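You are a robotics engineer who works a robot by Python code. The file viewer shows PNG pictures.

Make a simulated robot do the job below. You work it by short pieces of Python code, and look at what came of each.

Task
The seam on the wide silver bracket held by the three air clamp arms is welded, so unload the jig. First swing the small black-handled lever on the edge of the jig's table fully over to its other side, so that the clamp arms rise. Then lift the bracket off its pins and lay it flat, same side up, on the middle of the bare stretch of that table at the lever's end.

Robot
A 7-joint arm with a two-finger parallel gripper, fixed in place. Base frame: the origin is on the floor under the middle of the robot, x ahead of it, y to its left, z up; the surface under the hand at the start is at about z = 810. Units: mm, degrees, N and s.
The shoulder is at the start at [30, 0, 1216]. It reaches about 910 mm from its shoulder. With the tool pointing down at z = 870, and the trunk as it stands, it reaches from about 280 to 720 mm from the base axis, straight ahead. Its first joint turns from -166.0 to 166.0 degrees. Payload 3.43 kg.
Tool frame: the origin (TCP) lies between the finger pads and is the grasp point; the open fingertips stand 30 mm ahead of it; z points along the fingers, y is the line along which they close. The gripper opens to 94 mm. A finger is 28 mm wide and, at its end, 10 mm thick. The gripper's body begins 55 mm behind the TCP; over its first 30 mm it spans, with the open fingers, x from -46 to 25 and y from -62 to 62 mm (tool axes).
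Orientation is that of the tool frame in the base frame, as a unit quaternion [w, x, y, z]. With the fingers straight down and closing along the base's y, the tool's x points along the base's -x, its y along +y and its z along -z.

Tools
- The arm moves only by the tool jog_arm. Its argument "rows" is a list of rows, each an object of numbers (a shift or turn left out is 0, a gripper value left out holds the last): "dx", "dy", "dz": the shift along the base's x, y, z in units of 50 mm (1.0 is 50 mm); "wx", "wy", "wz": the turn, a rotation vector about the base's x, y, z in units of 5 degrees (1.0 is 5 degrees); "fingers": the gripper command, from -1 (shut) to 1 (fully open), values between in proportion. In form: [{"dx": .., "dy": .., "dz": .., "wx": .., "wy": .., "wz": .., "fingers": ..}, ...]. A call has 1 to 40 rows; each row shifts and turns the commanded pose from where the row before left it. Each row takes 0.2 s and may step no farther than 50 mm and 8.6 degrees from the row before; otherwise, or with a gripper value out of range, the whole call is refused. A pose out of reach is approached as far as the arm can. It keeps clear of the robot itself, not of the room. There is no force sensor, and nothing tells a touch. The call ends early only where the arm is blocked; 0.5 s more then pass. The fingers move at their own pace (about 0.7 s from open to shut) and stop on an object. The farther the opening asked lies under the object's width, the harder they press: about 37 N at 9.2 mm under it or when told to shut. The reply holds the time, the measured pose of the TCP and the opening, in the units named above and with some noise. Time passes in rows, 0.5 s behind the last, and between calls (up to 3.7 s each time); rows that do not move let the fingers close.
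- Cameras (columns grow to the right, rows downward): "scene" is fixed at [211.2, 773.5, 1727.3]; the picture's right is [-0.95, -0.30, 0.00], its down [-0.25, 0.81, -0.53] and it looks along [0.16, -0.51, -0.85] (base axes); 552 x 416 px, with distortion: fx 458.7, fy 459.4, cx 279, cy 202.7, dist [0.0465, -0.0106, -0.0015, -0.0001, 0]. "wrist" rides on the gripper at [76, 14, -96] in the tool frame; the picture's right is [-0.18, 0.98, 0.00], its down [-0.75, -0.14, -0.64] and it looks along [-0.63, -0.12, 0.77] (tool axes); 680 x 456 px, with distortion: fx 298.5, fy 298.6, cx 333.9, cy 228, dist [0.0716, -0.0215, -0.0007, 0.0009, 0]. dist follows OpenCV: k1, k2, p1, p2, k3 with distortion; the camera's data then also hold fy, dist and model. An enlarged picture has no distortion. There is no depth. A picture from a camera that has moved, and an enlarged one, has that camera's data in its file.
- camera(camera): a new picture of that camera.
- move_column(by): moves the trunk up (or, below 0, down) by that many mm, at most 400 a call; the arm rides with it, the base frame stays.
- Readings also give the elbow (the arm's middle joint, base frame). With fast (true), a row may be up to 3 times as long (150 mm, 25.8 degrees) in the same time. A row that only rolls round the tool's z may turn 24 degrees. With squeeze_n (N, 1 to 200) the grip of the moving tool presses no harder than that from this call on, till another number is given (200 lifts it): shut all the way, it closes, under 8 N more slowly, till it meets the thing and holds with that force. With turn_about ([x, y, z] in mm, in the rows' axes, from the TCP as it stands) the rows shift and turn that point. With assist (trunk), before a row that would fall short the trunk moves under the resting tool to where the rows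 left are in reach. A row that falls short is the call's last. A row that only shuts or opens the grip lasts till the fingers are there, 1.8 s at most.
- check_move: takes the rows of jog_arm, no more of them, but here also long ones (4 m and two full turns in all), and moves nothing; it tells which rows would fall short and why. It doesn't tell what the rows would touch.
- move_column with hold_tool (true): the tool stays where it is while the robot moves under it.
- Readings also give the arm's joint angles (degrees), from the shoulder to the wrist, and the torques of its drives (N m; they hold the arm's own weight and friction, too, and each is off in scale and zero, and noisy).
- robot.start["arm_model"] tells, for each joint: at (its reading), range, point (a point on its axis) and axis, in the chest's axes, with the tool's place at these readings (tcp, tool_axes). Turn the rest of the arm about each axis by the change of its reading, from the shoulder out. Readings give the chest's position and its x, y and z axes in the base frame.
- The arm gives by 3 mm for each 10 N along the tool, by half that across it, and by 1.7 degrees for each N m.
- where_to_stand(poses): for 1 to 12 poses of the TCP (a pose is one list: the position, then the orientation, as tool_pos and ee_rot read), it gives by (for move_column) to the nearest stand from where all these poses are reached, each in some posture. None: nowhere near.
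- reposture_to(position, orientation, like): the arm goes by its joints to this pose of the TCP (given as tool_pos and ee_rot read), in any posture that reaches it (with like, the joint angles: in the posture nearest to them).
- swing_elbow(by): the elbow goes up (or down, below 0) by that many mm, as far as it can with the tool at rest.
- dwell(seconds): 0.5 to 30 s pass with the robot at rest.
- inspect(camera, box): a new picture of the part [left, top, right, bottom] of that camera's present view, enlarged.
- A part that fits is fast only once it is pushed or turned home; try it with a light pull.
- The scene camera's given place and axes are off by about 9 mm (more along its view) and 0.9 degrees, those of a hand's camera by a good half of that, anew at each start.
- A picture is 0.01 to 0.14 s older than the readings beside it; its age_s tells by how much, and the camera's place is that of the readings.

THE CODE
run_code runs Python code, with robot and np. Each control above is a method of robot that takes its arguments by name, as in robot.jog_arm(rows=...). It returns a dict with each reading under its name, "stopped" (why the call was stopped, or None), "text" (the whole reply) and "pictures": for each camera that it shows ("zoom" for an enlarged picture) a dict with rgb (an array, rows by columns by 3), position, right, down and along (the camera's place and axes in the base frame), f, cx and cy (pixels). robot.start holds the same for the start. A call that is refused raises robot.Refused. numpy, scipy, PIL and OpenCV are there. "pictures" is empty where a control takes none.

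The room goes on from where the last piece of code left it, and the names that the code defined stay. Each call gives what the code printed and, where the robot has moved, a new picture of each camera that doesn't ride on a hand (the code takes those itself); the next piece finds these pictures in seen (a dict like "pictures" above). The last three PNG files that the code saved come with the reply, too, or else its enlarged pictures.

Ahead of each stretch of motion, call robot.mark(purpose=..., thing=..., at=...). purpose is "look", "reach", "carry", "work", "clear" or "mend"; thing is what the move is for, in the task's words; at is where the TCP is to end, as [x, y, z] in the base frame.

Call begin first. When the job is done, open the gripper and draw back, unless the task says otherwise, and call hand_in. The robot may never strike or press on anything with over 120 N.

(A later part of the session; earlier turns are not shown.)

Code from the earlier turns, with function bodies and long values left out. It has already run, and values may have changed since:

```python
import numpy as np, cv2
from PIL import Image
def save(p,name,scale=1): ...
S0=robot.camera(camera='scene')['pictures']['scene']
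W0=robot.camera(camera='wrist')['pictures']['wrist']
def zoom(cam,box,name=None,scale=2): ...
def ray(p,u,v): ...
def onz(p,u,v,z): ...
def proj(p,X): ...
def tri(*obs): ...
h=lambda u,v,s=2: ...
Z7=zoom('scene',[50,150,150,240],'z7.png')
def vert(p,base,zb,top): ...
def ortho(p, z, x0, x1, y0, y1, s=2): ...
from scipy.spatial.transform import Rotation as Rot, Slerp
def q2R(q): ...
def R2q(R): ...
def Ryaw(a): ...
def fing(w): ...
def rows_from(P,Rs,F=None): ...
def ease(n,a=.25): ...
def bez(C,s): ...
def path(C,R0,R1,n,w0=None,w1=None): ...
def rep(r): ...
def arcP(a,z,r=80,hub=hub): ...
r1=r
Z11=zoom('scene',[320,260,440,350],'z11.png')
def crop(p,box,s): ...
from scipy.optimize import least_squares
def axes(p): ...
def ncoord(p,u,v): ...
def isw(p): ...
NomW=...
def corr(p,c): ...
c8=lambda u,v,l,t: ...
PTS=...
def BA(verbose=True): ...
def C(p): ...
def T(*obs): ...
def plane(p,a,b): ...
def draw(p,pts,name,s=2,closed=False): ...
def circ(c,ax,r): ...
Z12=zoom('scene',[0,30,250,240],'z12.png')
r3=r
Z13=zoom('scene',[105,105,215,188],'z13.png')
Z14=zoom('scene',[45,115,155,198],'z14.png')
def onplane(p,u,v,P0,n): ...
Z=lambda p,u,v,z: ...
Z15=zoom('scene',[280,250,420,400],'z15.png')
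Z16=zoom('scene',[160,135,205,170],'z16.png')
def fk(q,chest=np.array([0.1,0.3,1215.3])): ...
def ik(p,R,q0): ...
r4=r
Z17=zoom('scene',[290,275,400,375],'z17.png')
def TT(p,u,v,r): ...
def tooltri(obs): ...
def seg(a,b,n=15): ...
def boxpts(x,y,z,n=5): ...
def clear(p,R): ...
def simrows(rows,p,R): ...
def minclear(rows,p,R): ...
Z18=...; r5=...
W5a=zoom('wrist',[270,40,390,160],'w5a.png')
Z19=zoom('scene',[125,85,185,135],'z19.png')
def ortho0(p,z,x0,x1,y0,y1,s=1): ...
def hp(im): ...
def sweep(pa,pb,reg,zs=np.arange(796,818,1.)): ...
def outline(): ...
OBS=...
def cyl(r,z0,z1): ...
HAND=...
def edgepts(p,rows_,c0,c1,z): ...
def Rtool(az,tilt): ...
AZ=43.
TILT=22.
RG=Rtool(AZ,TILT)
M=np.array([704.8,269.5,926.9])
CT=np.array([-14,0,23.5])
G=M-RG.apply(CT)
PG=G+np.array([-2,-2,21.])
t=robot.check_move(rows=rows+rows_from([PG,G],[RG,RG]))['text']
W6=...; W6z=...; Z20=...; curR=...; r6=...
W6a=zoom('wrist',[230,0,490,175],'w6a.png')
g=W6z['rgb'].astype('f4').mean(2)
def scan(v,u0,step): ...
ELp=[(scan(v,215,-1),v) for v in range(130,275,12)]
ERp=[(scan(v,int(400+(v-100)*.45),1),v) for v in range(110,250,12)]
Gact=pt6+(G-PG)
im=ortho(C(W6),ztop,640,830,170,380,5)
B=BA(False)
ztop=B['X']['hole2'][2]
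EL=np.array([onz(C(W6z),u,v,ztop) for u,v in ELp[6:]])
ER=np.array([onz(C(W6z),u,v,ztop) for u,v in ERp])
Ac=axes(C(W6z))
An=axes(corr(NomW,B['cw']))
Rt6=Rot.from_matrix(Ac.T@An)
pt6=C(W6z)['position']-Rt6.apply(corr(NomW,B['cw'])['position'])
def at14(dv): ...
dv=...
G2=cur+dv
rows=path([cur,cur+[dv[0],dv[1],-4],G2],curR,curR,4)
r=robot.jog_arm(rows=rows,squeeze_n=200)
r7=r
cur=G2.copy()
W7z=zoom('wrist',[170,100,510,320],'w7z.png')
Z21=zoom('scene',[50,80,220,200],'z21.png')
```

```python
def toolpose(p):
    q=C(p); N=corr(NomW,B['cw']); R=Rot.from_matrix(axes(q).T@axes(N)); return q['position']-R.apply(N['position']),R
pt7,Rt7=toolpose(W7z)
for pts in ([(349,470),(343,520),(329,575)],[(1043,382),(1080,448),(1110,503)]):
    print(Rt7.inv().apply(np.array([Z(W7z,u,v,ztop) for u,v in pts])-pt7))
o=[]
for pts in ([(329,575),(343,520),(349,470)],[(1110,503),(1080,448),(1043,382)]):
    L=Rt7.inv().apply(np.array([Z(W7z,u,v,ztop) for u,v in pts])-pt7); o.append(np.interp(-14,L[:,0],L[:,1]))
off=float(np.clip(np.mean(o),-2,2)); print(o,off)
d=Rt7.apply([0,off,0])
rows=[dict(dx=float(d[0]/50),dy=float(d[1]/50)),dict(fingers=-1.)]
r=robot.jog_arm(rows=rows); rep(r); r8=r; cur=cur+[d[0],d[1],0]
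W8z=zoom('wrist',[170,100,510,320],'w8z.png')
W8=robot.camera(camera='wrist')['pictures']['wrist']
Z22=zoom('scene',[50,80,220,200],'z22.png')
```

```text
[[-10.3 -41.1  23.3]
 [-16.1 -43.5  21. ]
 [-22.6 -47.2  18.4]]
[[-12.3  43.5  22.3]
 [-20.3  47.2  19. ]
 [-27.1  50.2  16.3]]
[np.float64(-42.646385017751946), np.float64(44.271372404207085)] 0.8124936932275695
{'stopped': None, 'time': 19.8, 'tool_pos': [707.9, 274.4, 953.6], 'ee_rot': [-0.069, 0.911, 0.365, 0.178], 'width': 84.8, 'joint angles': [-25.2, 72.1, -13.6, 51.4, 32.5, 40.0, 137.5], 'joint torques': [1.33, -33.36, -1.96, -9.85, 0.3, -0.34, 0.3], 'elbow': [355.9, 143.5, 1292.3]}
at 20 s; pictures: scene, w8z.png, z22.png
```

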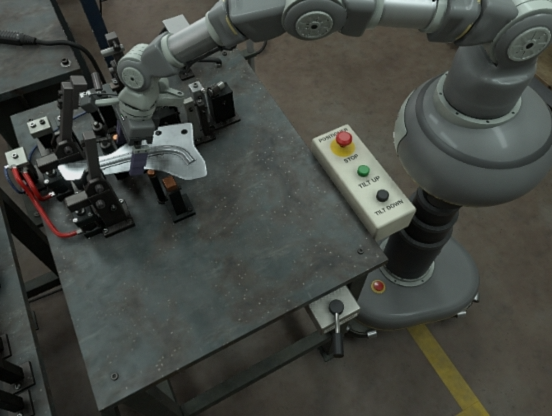

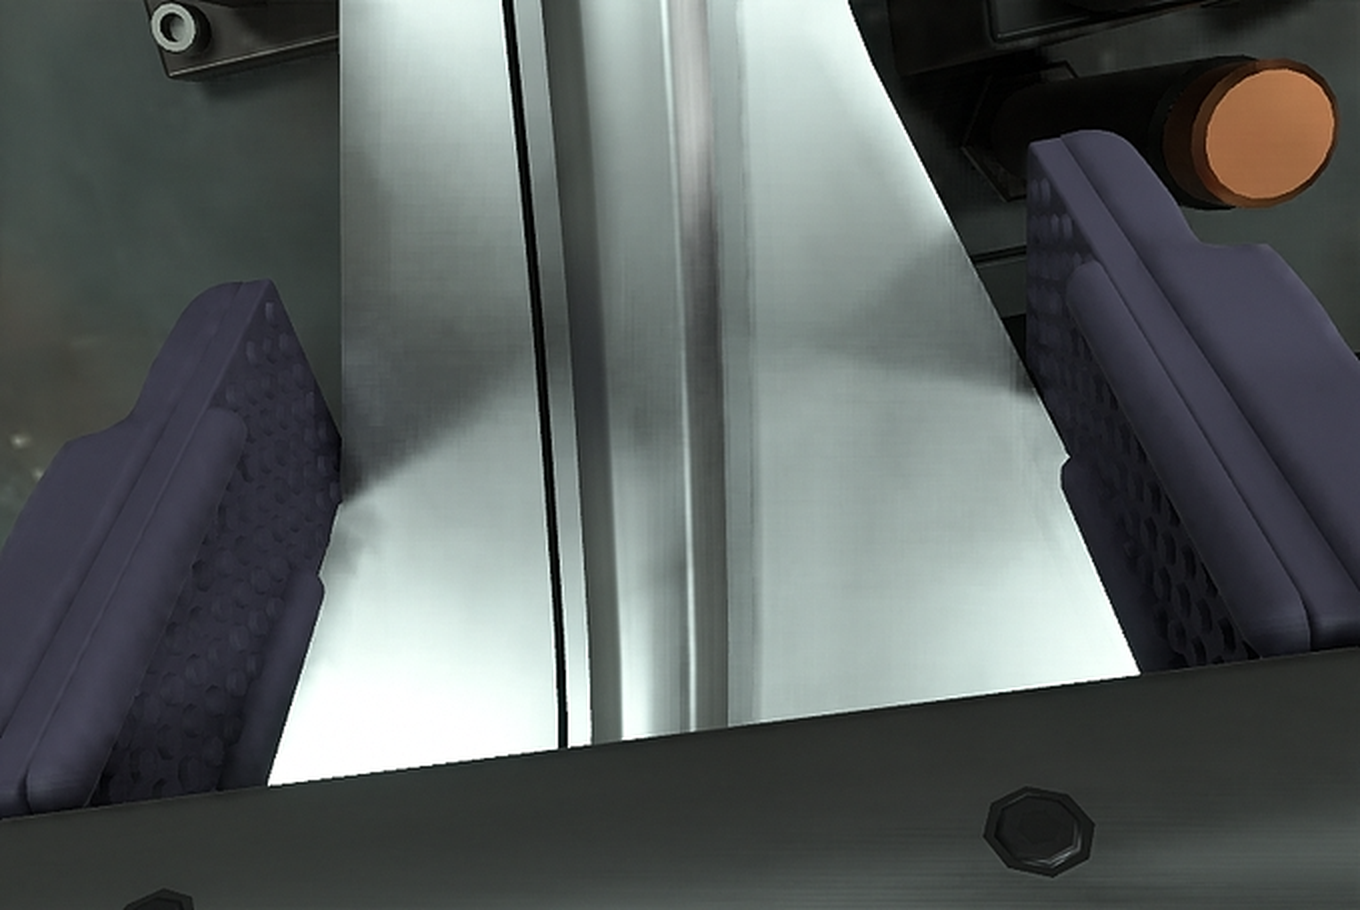

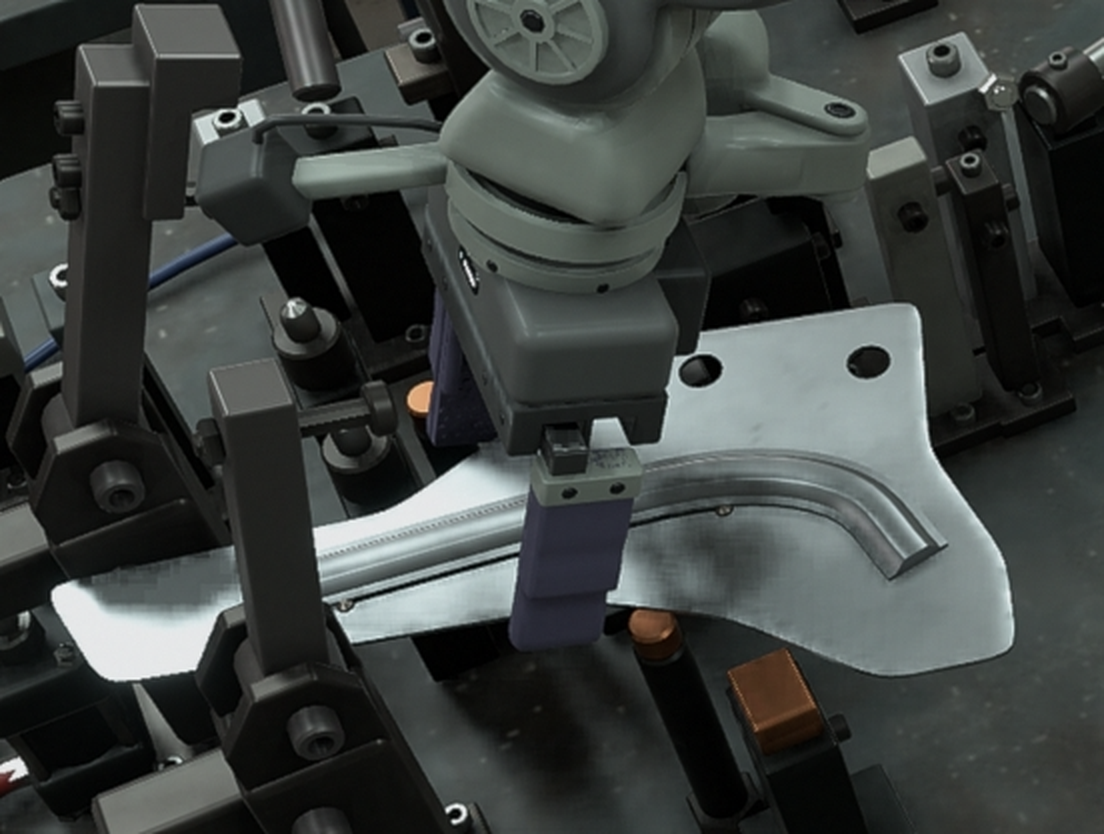

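```python
back=np.array([np.cos(np.radians(211)),np.sin(np.radians(211)),0])
L1=cur+[0,0,13.5]+back*2
rows=path([cur,L1],curR,curR,4)
robot.mark(purpose='carry',thing='wide silver bracket',at=[450,430,838])
r=robot.jog_arm(rows=rows); rep(r); r9=r; cur=L1.copy(); print(cur)
W9z=zoom('wrist',[170,100,510,320],'w9z.png')
W9=robot.camera(camera='wrist')['pictures']['wrist']
Z23=zoom('scene',[50,80,220,200],'z23.png')
```

```text
{'stopped': None, 'time': 21.6, 'tool_pos': [706.1, 271.8, 967.9], 'ee_rot': [-0.068, 0.914, 0.36, 0.176], 'width': 0.0, 'joint angles': [-25.7, 70.1, -14.1, 53.1, 32.3, 40.5, 138.4], 'joint torques': [-0.51, -32.71, -1.82, -10.64, 0.17, -0.36, 0.0], 'elbow': [352.6, 144.7, 1303.8]}
[705.8 272.  966.8]
at 22 s; pictures: scene, w9z.png, z23.png
```

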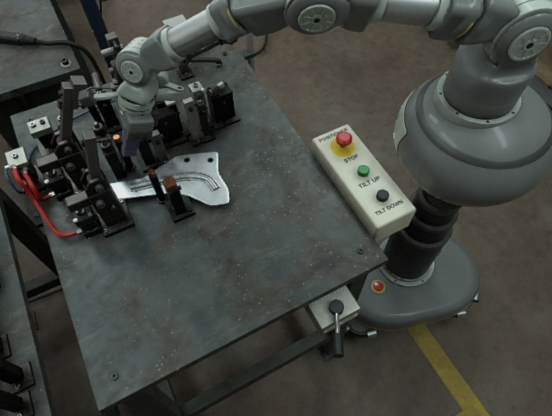

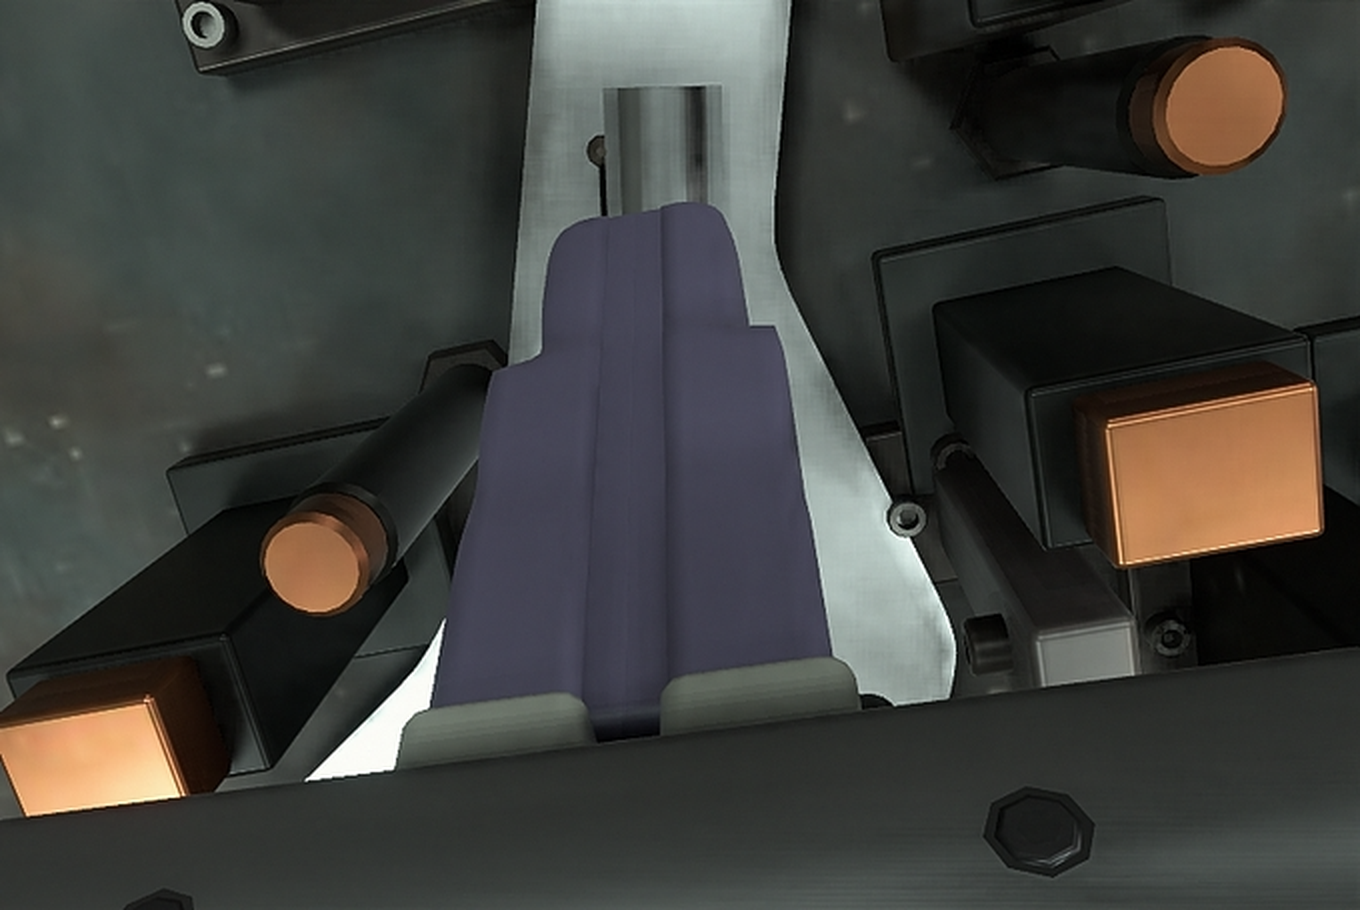

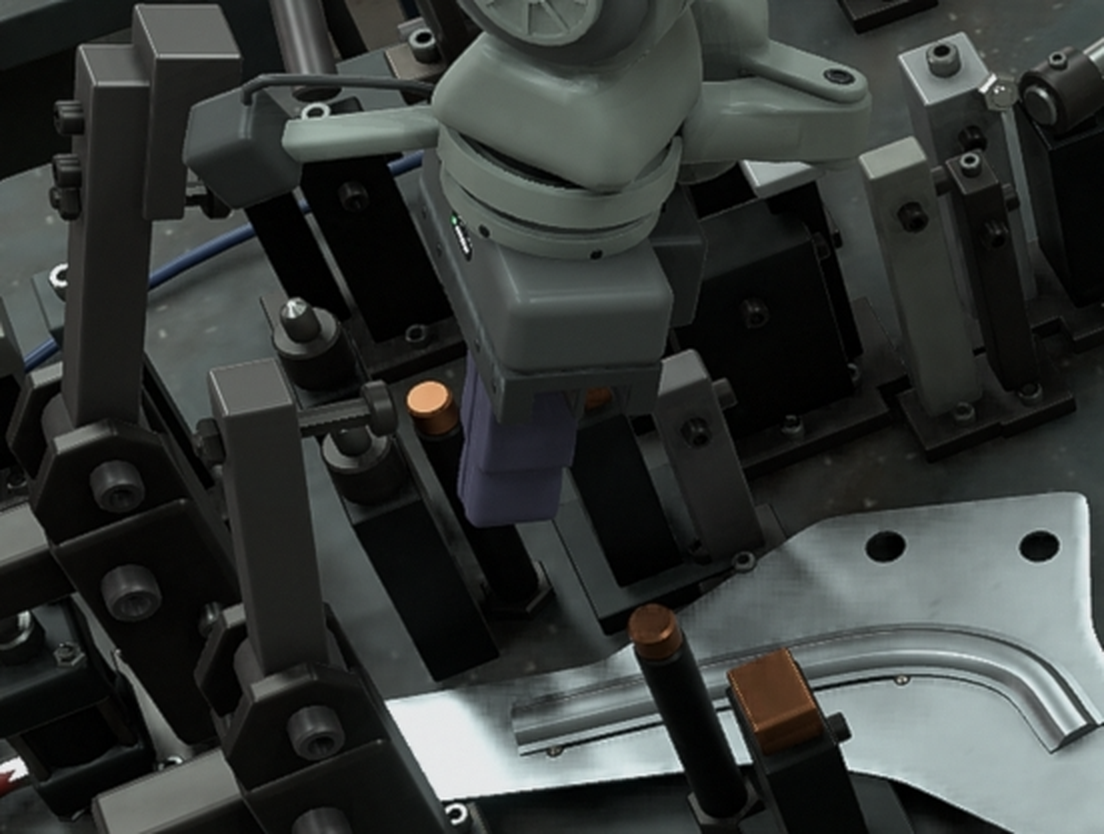

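```python
Z24=zoom('scene',[100,125,240,230],'z24.png')
Z25=zoom('scene',[160,140,240,215],'z25.png')
Image.fromarray(ortho(C(Z24),814,450,850,80,420,3)).save('o7.png')
```

```text
at 22 s; pictures: z24.png, z25.png, o7.png
```

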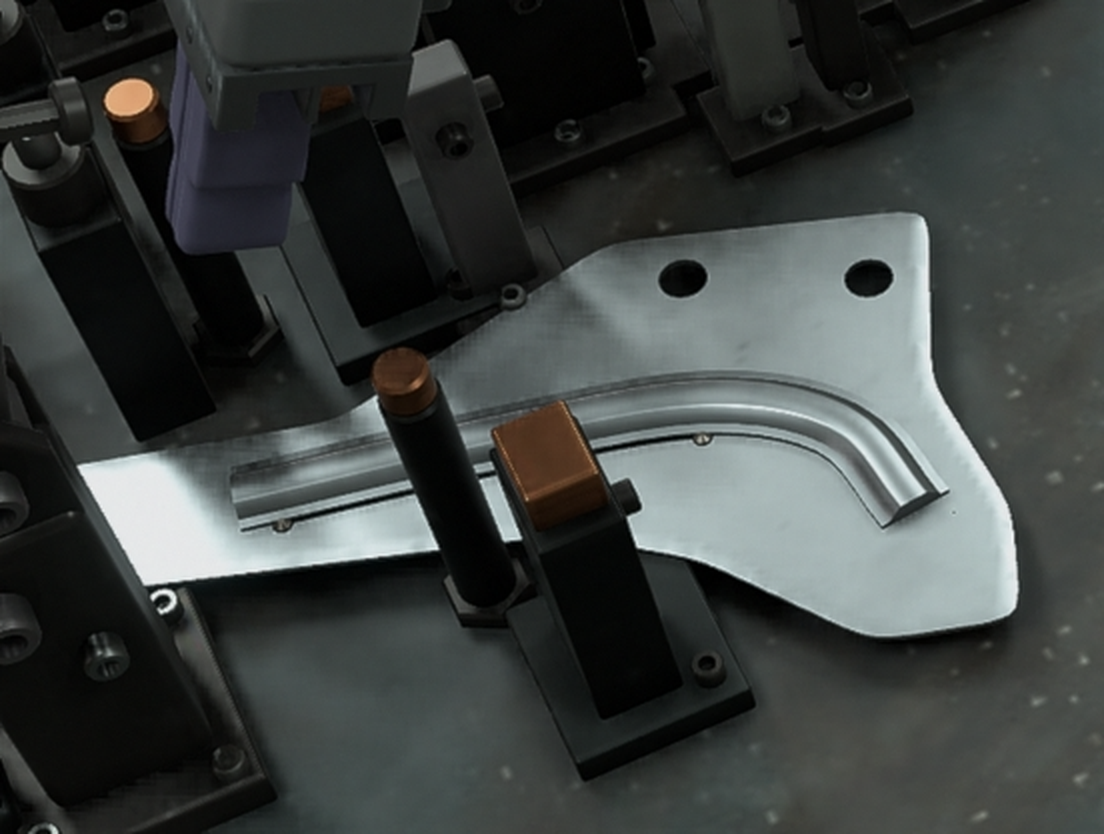

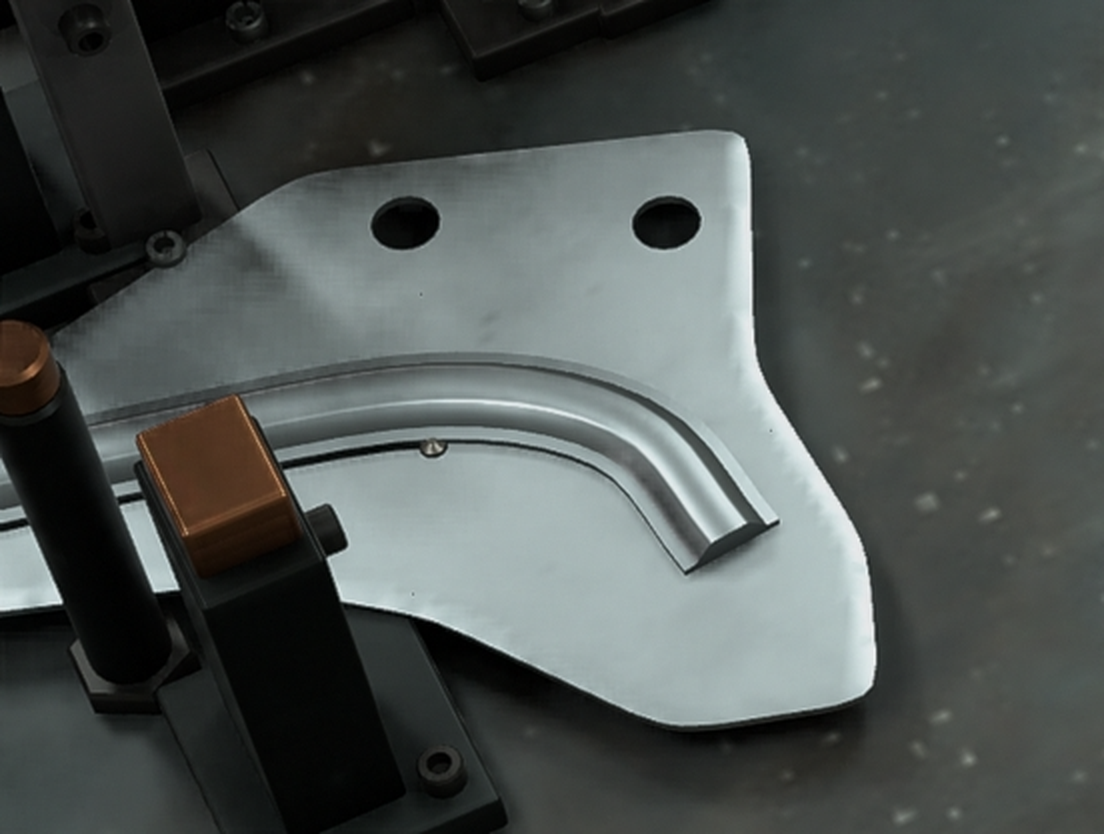

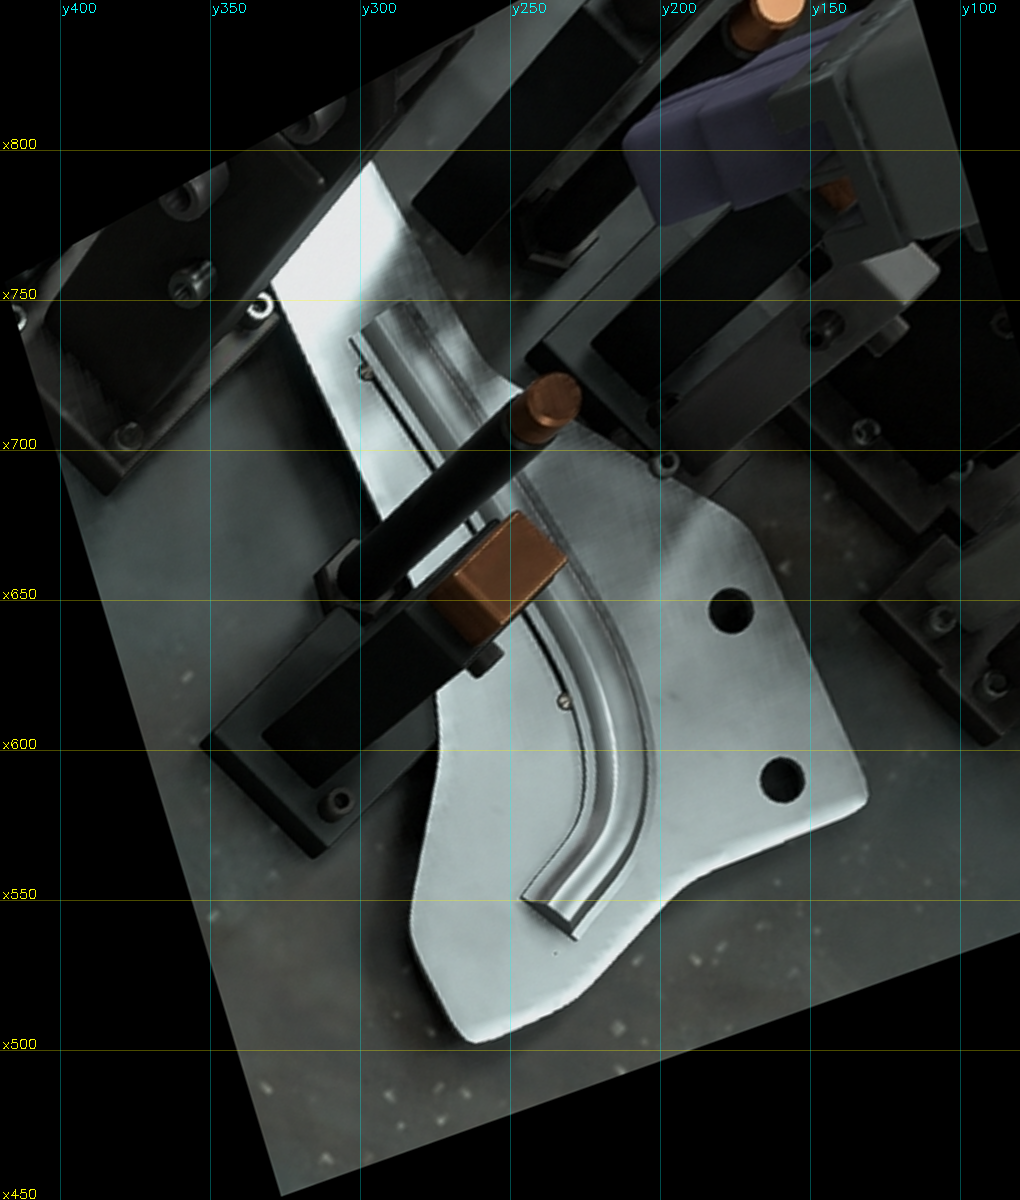

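```python
save(W9,'w9.png',2)
W9a=zoom('wrist',[230,0,480,200],'w9a.png')
Z26=zoom('scene',[95,150,175,215],'z26.png')
```

```text
at 22 s; pictures: w9.png, w9a.png, z26.png
```

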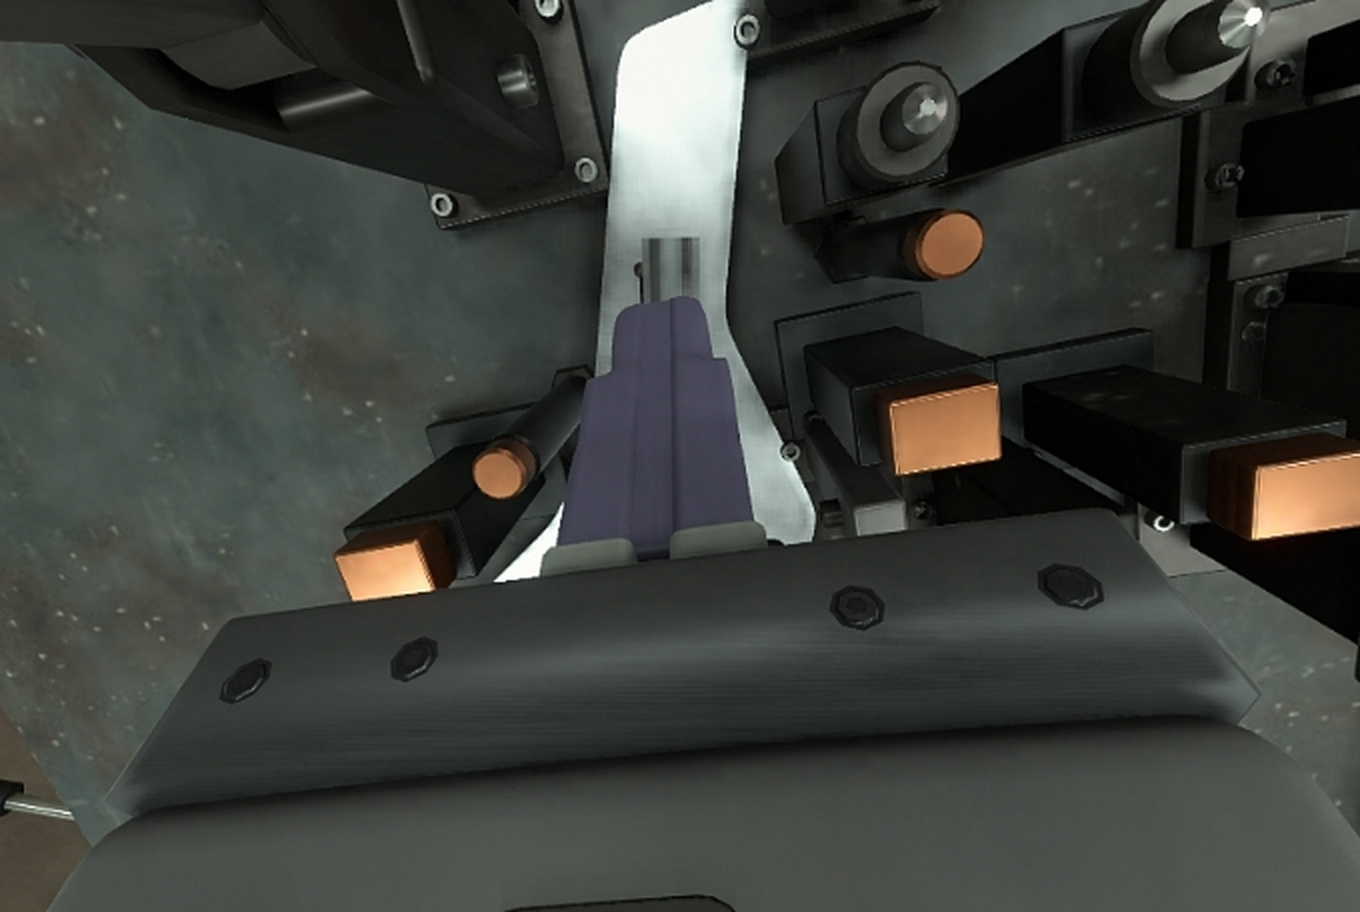

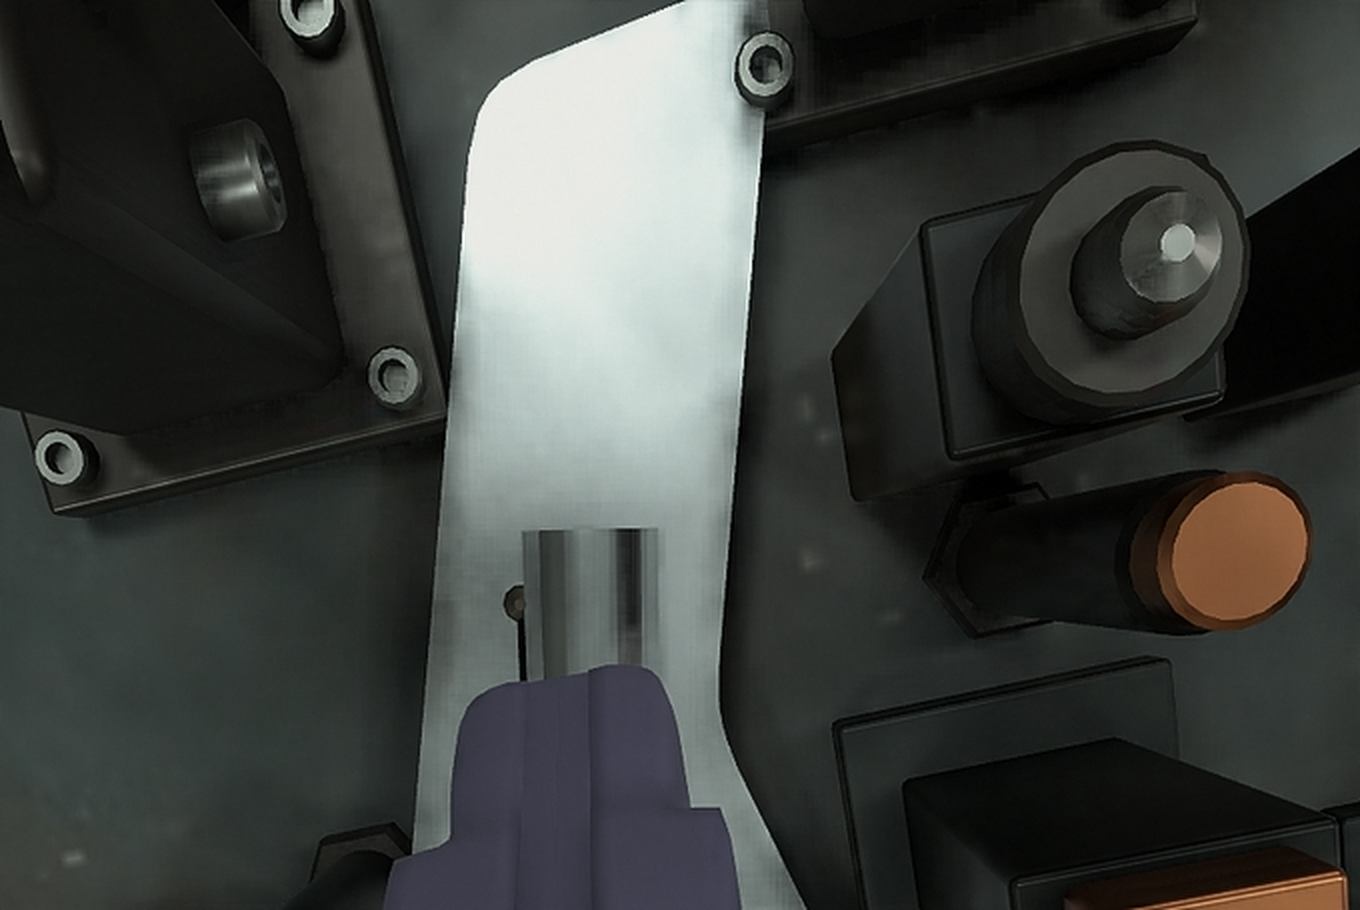

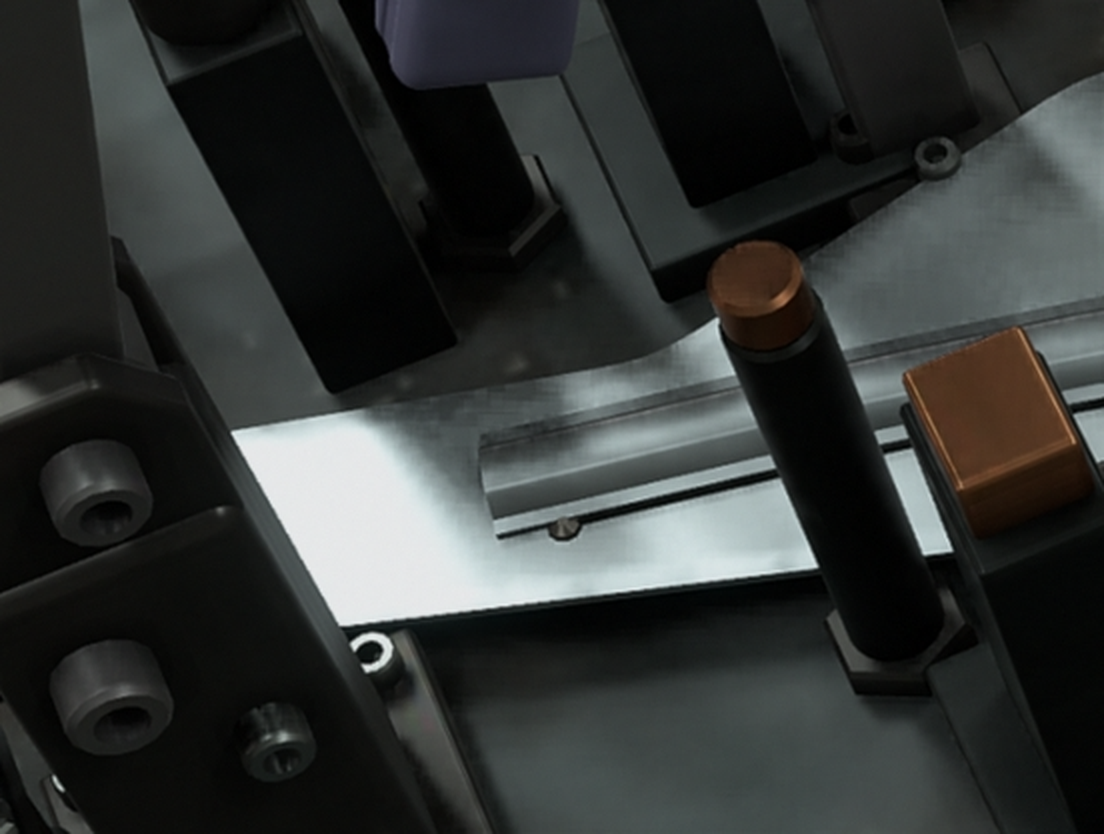

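```python
print('tack2',T((Z26,564,524),(W9a,516,603)))
print('rib tail corner',T((Z26,497,536),(W9a,523,531)))
print('tower plate corner',T((Z26,410,633),(W9a,443,412)))
print('bolt',T((Z26,938,153),(W9z,908,519)))
print('grey top',T((Z24,415,100),(W9z,1040,637)), T((Z24,455,41),(W9z,1138,690)))
print('blk1 column corner', [Z(W9z,u,v,911) for u,v in [(225,637),(268,770),(10,677)]])
def tooltri2(obs):
    A=np.zeros((3,3));b=np.zeros(3);rs=[]
    for p,u,v,rr in obs:
        o,d=ray(C(p),*h(u,v));R=q2R(rr['ee_rot']).inv();o=R.apply(o-np.array(rr['tool_pos']));d=R.apply(d)
        M_=np.eye(3)-np.outer(d,d);A+=M_;b+=M_@o
    return np.linalg.solve(A,b)
print('body +x,-y',tooltri2([(Z19,235,645,r5),(Z21,505,452,r7),(Z17,808,513,r4)]))
print('body -x,-y',tooltri2([(Z19,645,537,r5),(Z21,657,443,r7)]))
N=corr(NomW,B['cw'])
for u,v in [(232,620),(1115,512),(105,800),(1262,692)]:
    nc=ncoord(W0,*h(u,v)); d=np.r_[nc,1]@axes(N); print((u,v),[N['position']+d*(x-N['position'][0])/d[0] for x in (21,25)])
zt2=822.
Hn=np.array([Z(Z25,666,223,zt2),Z(Z25,405,223,zt2),Z(Z25,433,445,zt2+2),Z(Z26,564,524,zt2+2)])
Ho=np.array([Z(Z13,789,267,928.5),Z(Z13,531,281,928.5),Z(Z13,567,491,930.5),Z(Z14,582,538,930.5)])
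def fit2(A,Bq):
    a=A[:,:2]-A[:,:2].mean(0);b=Bq[:,:2]-Bq[:,:2].mean(0);th=np.arctan2((a[:,0]*b[:,1]-a[:,1]*b[:,0]).sum(),(a*b).sum())
    R=np.array([[np.cos(th),-np.sin(th)],[np.sin(th),np.cos(th)]]);t=Bq[:,:2].mean(0)-R@A[:,:2].mean(0)
    return R,t,np.degrees(th),np.abs(A[:,:2]@R.T+t-Bq[:,:2]).max()
R2,t2,th,e=fit2(Ho,Hn); print(th,e,Hn)
OUT=outline(); m=cv2.moments(OUT[:,:2].astype('f4')); COM=np.array([m['m10']/m['m00'],m['m01']/m['m00']])
Lf=np.array([Z(W5a,u,v,929.8) for u,v in [(469,0),(520,270),(552,470),(569,620)]]);Rt=np.array([Z(W5a,u,v,929.8) for u,v in [(735,0),(765,250),(784,440),(792,600)]])
print('COM',R2@COM+t2,'rib',((Lf+Rt)/2)[:,:2]@R2.T+t2)
```

```text
tack2 (array([717.6, 305.9, 829.6]), [0.3, 0.3])
rib tail corner (array([728.4, 311.4, 829.1]), [0.0, 0.0])
tower plate corner (array([736.7, 333.4, 825. ]), [0.5, 0.5])
bolt (array([688.8, 206.3, 826.6]), [0.5, 0.5])
grey top (array([701. , 203.9, 912.3]), [0.9, 0.9]) (array([701. , 180.9, 908.8]), [3.8, 3.8])
blk1 column corner [array([627.7, 310.1, 911. ]), array([610.1, 293.1, 911. ]), array([600.5, 336.8, 911. ])]
body +x,-y [ 25.  -47.5 -58. ]
body -x,-y [-22.5 -49.1 -58.5]
(232, 620) [array([ 21. , -49.6, -53.6]), array([ 25. , -44.8, -57. ])]
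(1115, 512) [array([ 21. ,  49.7, -53.7]), array([ 25. ,  46.9, -57.1])]
(105, 800) [array([ 21. , -50.2, -73.3]), array([ 25. , -45.3, -75.2])]
(1262, 692) [array([ 21. ,  49.6, -72.9]), array([ 25. ,  46.8, -74.8])]
-4.3770127017671845 0.7097334928486134 [[586.5 165.  822. ]
 [642.5 181.9 822. ]
 [611.9 237.2 824. ]
 [720.6 302.8 824. ]]
COM [641.7 244.9] rib [[661.5 250.2]
 [647.5 241.7]
 [635.6 234.9]
 [625.  229.5]]
at 22 s; pictures: none, as the robot has not moved
```

```python
def colobs(corners,z1,n=8):
    c=np.array(corners,float); pts=[]
    for a,b in zip(c,np.roll(c,-1,0)):
        for s_ in np.linspace(0,1,5)[:-1]:
            for z in np.linspace(z1-70,z1,n): pts.append([*(a+(b-a)*s_),z])
    return np.array(pts)
OBS.update({'post1':(seg([655.3,302,850],[655.3,302,920]),9.5),'post2':(seg([772,236,850],[772,236,920]),9.5),'pin1':(seg([785,264,850],[785,264,935]),10),
 'blk1':(colobs([(600,337),(628,310),(610,293),(583,319)],927),0),'blk2':(colobs([(733,226),(754,203),(737,185),(716,208)],927),0),'grey2':(colobs([(701,205),(714,192),(701,179),(688,192)],913),0)})
def hand(w):
    return np.vstack([boxpts((-25,25),(-50,50),(-108,-55),11),boxpts((-46,-25),(-50,50),(-108,-70),6),boxpts((66,102),(-2,32),(-124,-88)),seg([25,5,-130],[85,15,-115]),boxpts((-95,-10),(-45,90),(-190,-85),7),cyl(45,-170,-108),cyl(62,-260,-170),boxpts((-16,16),(-w/2-21,w/2+21),(-55,12),6),boxpts((-14,14),(-w/2-11,w/2+11),(12,30))])
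HAND=hand(38)
AZ2=30.; RV=Rtool(AZ2,0); G3=np.array([642.,238.6,853.5]); P3=G3+[0,0,24]
rows=path([cur,[655,246,975],[642,238.6,960],P3],curR,RV,11,0,38)
print(minclear(rows,cur,curR)); print(clear(G3,RV))
t=robot.check_move(rows=rows+rows_from([P3,G3],[RV,RV]))['text']; print(t)
```

```text
{'arm1': 41, 'pad1': 30, 'arm2': 24, 'ext2': 24, 'pad2': 45, 'tw1': 42, 'tw2': 70, 'grey': 23, 'post1': 13, 'post2': 40, 'pin1': 36, 'blk1': 14, 'blk2': 25, 'grey2': 22}
{'arm1': 57, 'pad1': 34, 'arm2': 77, 'ext2': 62, 'pad2': 70, 'tw1': 52, 'tw2': 70, 'grey': 15, 'post1': 9, 'post2': 33, 'pin1': 29, 'blk1': 13, 'blk2': 27, 'grey2': 11}
every row is in reach
at 22 s; pictures: scene
```

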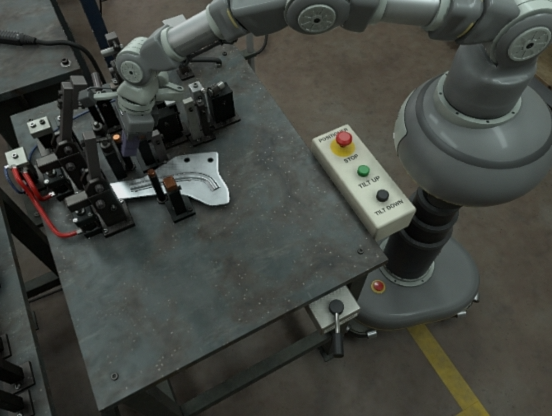

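```python
s0=lambda u,v:(2*(250+(u+.5)/7-.5)+.5,2*((v+.5)/7-.5)+.5)
for n,o in dict(A=[(S0,*s0(315,328),robot.start),(Z11,425,500,r1)],Bc=[(S0,*s0(135,62),robot.start),(Z11,208,198,r1),(Z15,380,172,r3)],Cc=[(S0,*s0(150,225),robot.start),(Z11,215,280,r1)],
   armscrew=[(Z18,672,179,r5),(Z20,778,228,r6),(Z21,840,113,r7)],armlow=[(Z18,700,236,r5),(Z20,797,295,r6),(Z21,862,192,r7)]).items():
    print(n,tooltri2(o))
```

```text
A [-23.1  63.3 -98.4]
Bc [ -72.9   50.5 -146.4]
Cc [ -70.6   46.4 -102.7]
armscrew [ -83.8    1.9 -145.4]
armlow [ -88.3  -16.6 -127.5]
at 22 s; pictures: none, as the robot has not moved
```

```python
robot.mark(purpose='mend',thing='wide silver bracket',at=G3.tolist())
r=robot.jog_arm(rows=rows); rep(r); r10=r; cur=P3.copy(); curR=RV
print((q2R(r['ee_rot'])*RV.inv()).as_rotvec(degrees=True))
W10=robot.camera(camera='wrist')['pictures']['wrist']; save(W10,'w10.png',2)
W10z=zoom('wrist',[230,90,450,290],'w10z.png')
Z27=zoom('scene',[100,95,240,225],'z27.png')
```

```text
{'stopped': None, 'time': 25.1, 'tool_pos': [641.9, 239.3, 877.9], 'ee_rot': [0.001, 0.966, 0.259, -0.002], 'width': 37.9, 'joint angles': [-30.6, 80.0, -23.7, 48.3, 28.5, 56.2, 159.5], 'joint torques': [-0.9, -32.91, -3.17, -8.9, 0.09, -0.01, 0.04], 'elbow': [351.2, 170.7, 1245.0]}
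[-0.2  0.2  0. ]
at 25 s; pictures: scene, w10.png, w10z.png, z27.png
```

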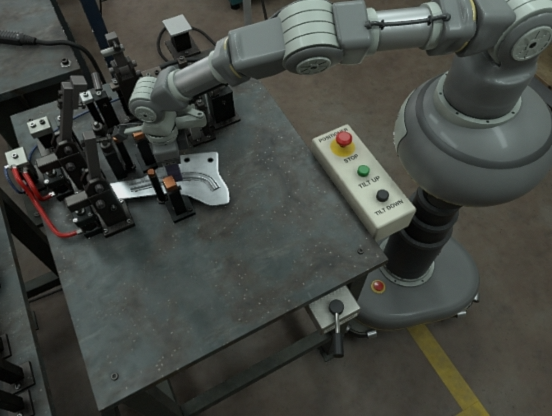

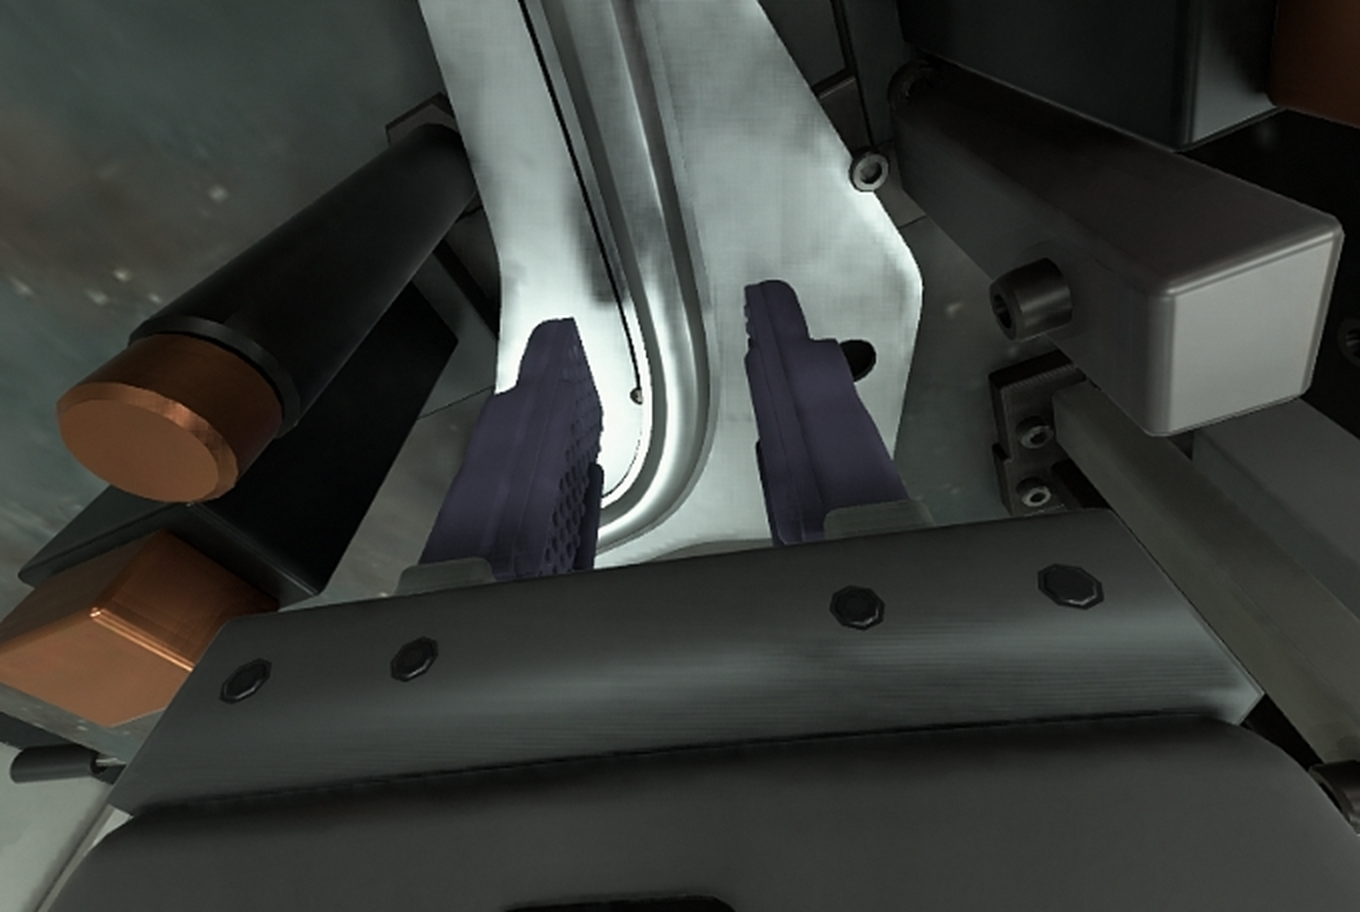

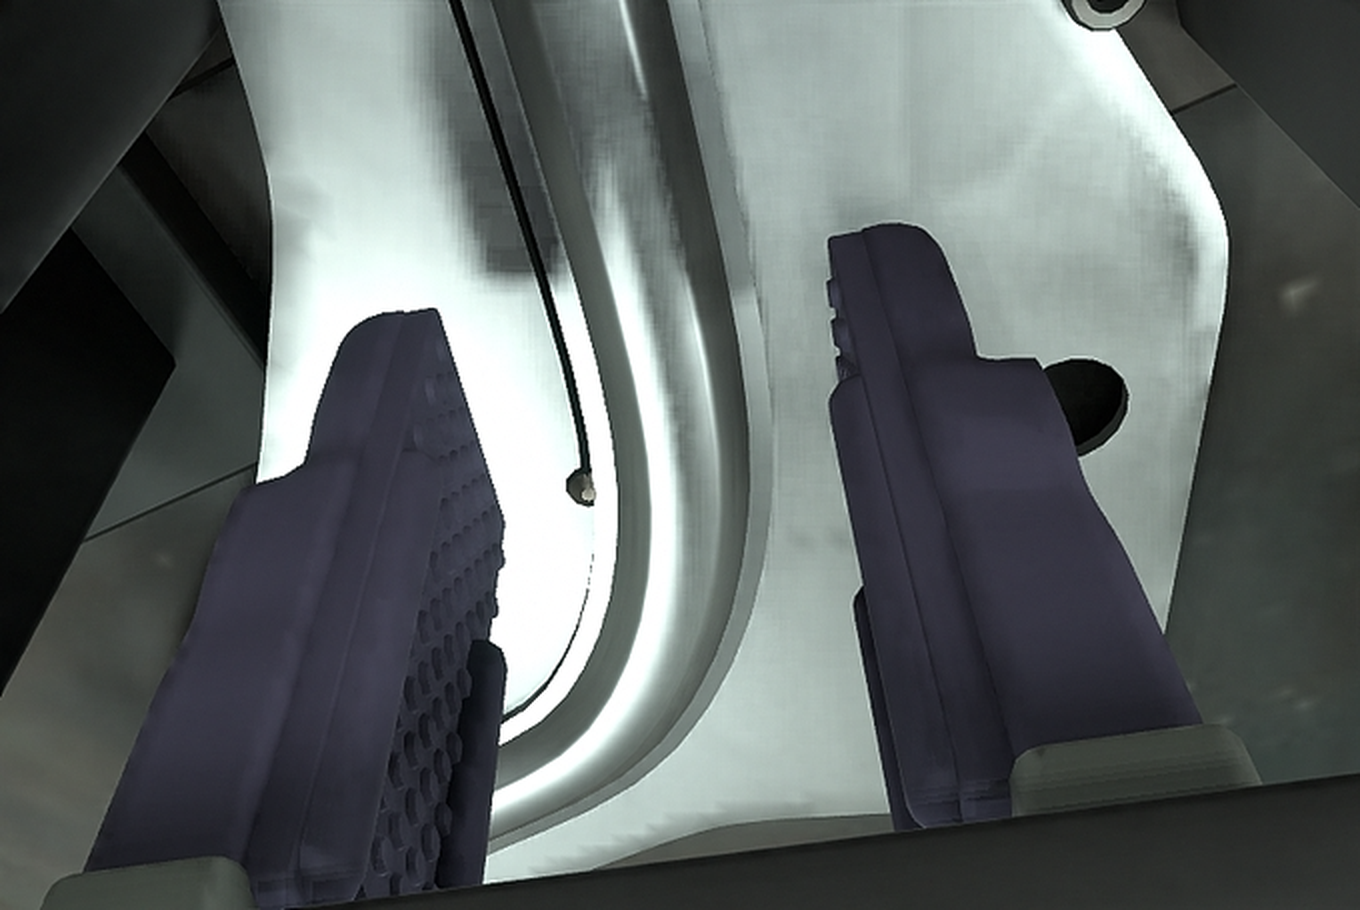

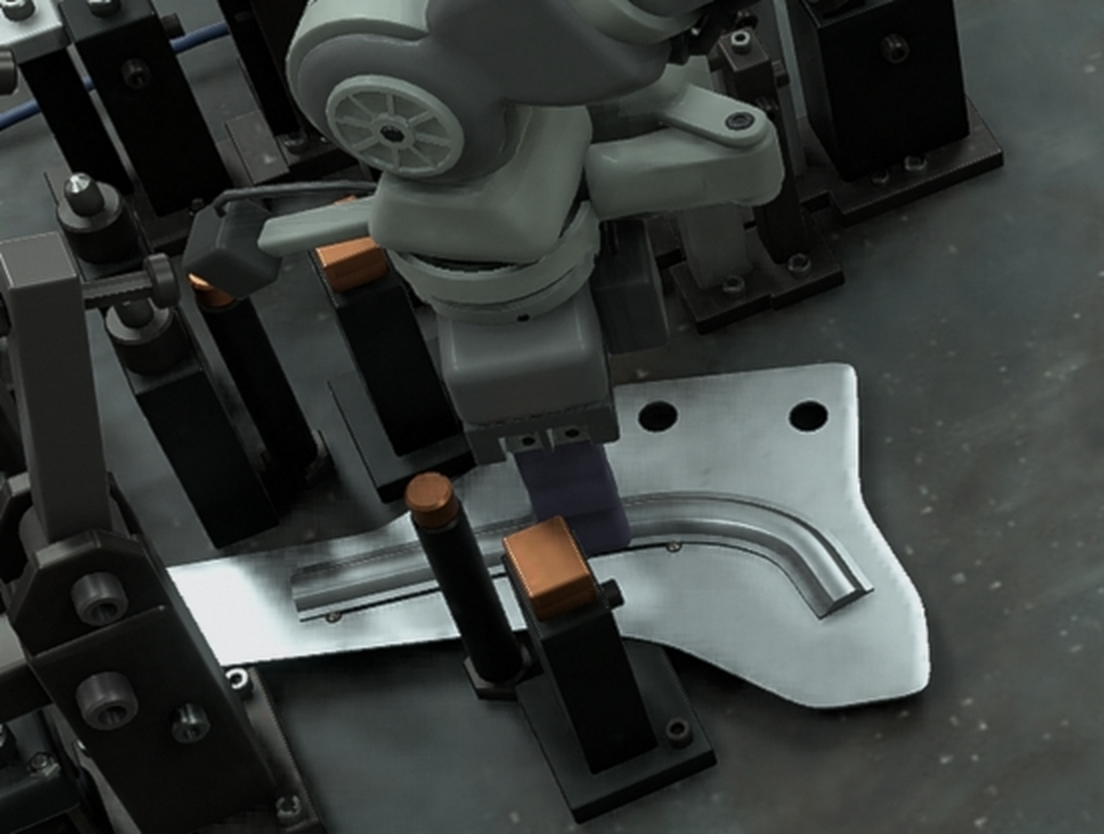

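```python
zo=B['X']['hole2'][2]; print(zo,B['X']['tack'],B['X']['tack2'],B['X']['ribc'])
MOD={'h1':Z(Z13,789,267,zo),'h2':Z(Z13,531,281,zo),'tack':B['X']['tack'],'tack2':B['X']['tack2'],'ribA':Z(Z16,660,707,zo+1.3),'ribB':Z(Z16,875,578,zo+1.3),'ribT':Z(W6a,328,64,zo+1.3),'ribT2':Z(W6a,593,33,zo+1.3)}
OUT=np.array([Z(Z14,u,v,zo) for u,v in [(130,522),(150,507),(415,448),(540,420),(635,400),(680,375)]]+[Z(Z13,u,v,zo) for u,v in [(425,243),(450,234),(845,177),(866,187),(884,395),(900,425),(985,550),(1003,585),(1014,690),(1005,708),(830,747),(795,744),(570,660),(370,637)]]+[Z(Z14,u,v,zo) for u,v in [(598,596),(352,642),(228,656),(205,645)]])
m=cv2.moments(OUT[:,:2].astype('f4')); COM3=np.array([m['m10']/m['m00'],m['m01']/m['m00'],zo])
RIBC=(np.array([Z(W5a,u,v,zo+1.3) for u,v in [(469,0),(520,270),(552,470),(569,620)]])+np.array([Z(W5a,u,v,zo+1.3) for u,v in [(735,0),(765,250),(784,440),(792,600)]]))/2
def fitpose(obs,x0,flat=None):
    def tf(x): 
        R=Rot.from_rotvec(x[3:],degrees=True); return lambda P: R.apply(np.array(P)-COM3)+x[:3]
    def f(x):
        F=tf(x); out=[]
        for k,p,u,v in obs:
            o,d=ray(C(p),*h(u,v)); w=F(MOD[k])-o; out.append(w-(w@d)*d)
        if flat is not None: out.append([(x[2]-flat)*5,x[3]*10,x[4]*10])
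        return np.concatenate(out)
    s=least_squares(f,x0); print('pose',s.x,'rms',np.sqrt(np.mean(s.fun**2)).round(2)); return s.x,tf(s.x)
x10,F10=fitpose([('h1',Z25,666,223),('h2',Z25,405,223),('tack',Z25,433,445),('tack',W10z,588,493),('ribA',Z25,687,571),('ribB',Z25,779,520),('tack2',Z26,564,524),('tack2',W9a,516,603),('ribT',Z26,497,536),('ribT',W9a,523,531),('ribT2',W9a,657,528)],[641,245,823,0,0,-4])
print(T((Z25,433,445),(W10z,588,493)),T((Z26,938,153),(W10,869,172)))
print('rib',F10(RIBC),'\nlobe',F10(OUT[[9,14,16,0,22]]))
pt,Rt_=toolpose(W10z); print(pt)
for u,v in [(493,0),(555,195),(600,360),(668,0),(710,195),(742,360)]:
    X=Z(W10z,u,v,825); print(X,Rt_.inv().apply(X-pt))
```

```text
929.0216932225827 [651.  253.1 930.8] [753.4 326.7 931.2] [572.4 245.6 929.9]
pose [640.2 246.  824.1   2.   -0.8  -3. ] rms 0.29
(array([611.7, 237.8, 824.6]), [0.3, 0.3]) (array([689.7, 205.8, 824.9]), [1.0, 1.0])
rib [[660.5 251.1 825.8]
 [646.8 242.3 825.4]
 [635.1 235.2 824.9]
 [624.6 229.6 824.6]] 
lobe [[578.2 137.4 819.5]
 [498.8 264.4 822.7]
 [532.  287.8 824. ]
 [816.6 323.8 829.2]
 [778.9 350.9 829.6]]
[642.7 239.7 878.7]
[667.8 266.2 825. ] [ 35.1 -10.4  53.5]
[649.9 254.1 825. ] [13.5 -8.9 53.6]
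[631.5 242.7 825. ] [-8.  -8.2 53.7]
[673.8 249.  825. ] [31.8  7.5 53.6]
[655.7 237.4 825. ] [10.3  8.5 53.6]
[637.3 226.2 825. ] [-11.3   9.   53.7]
at 25 s; pictures: none, as the robot has not moved
```

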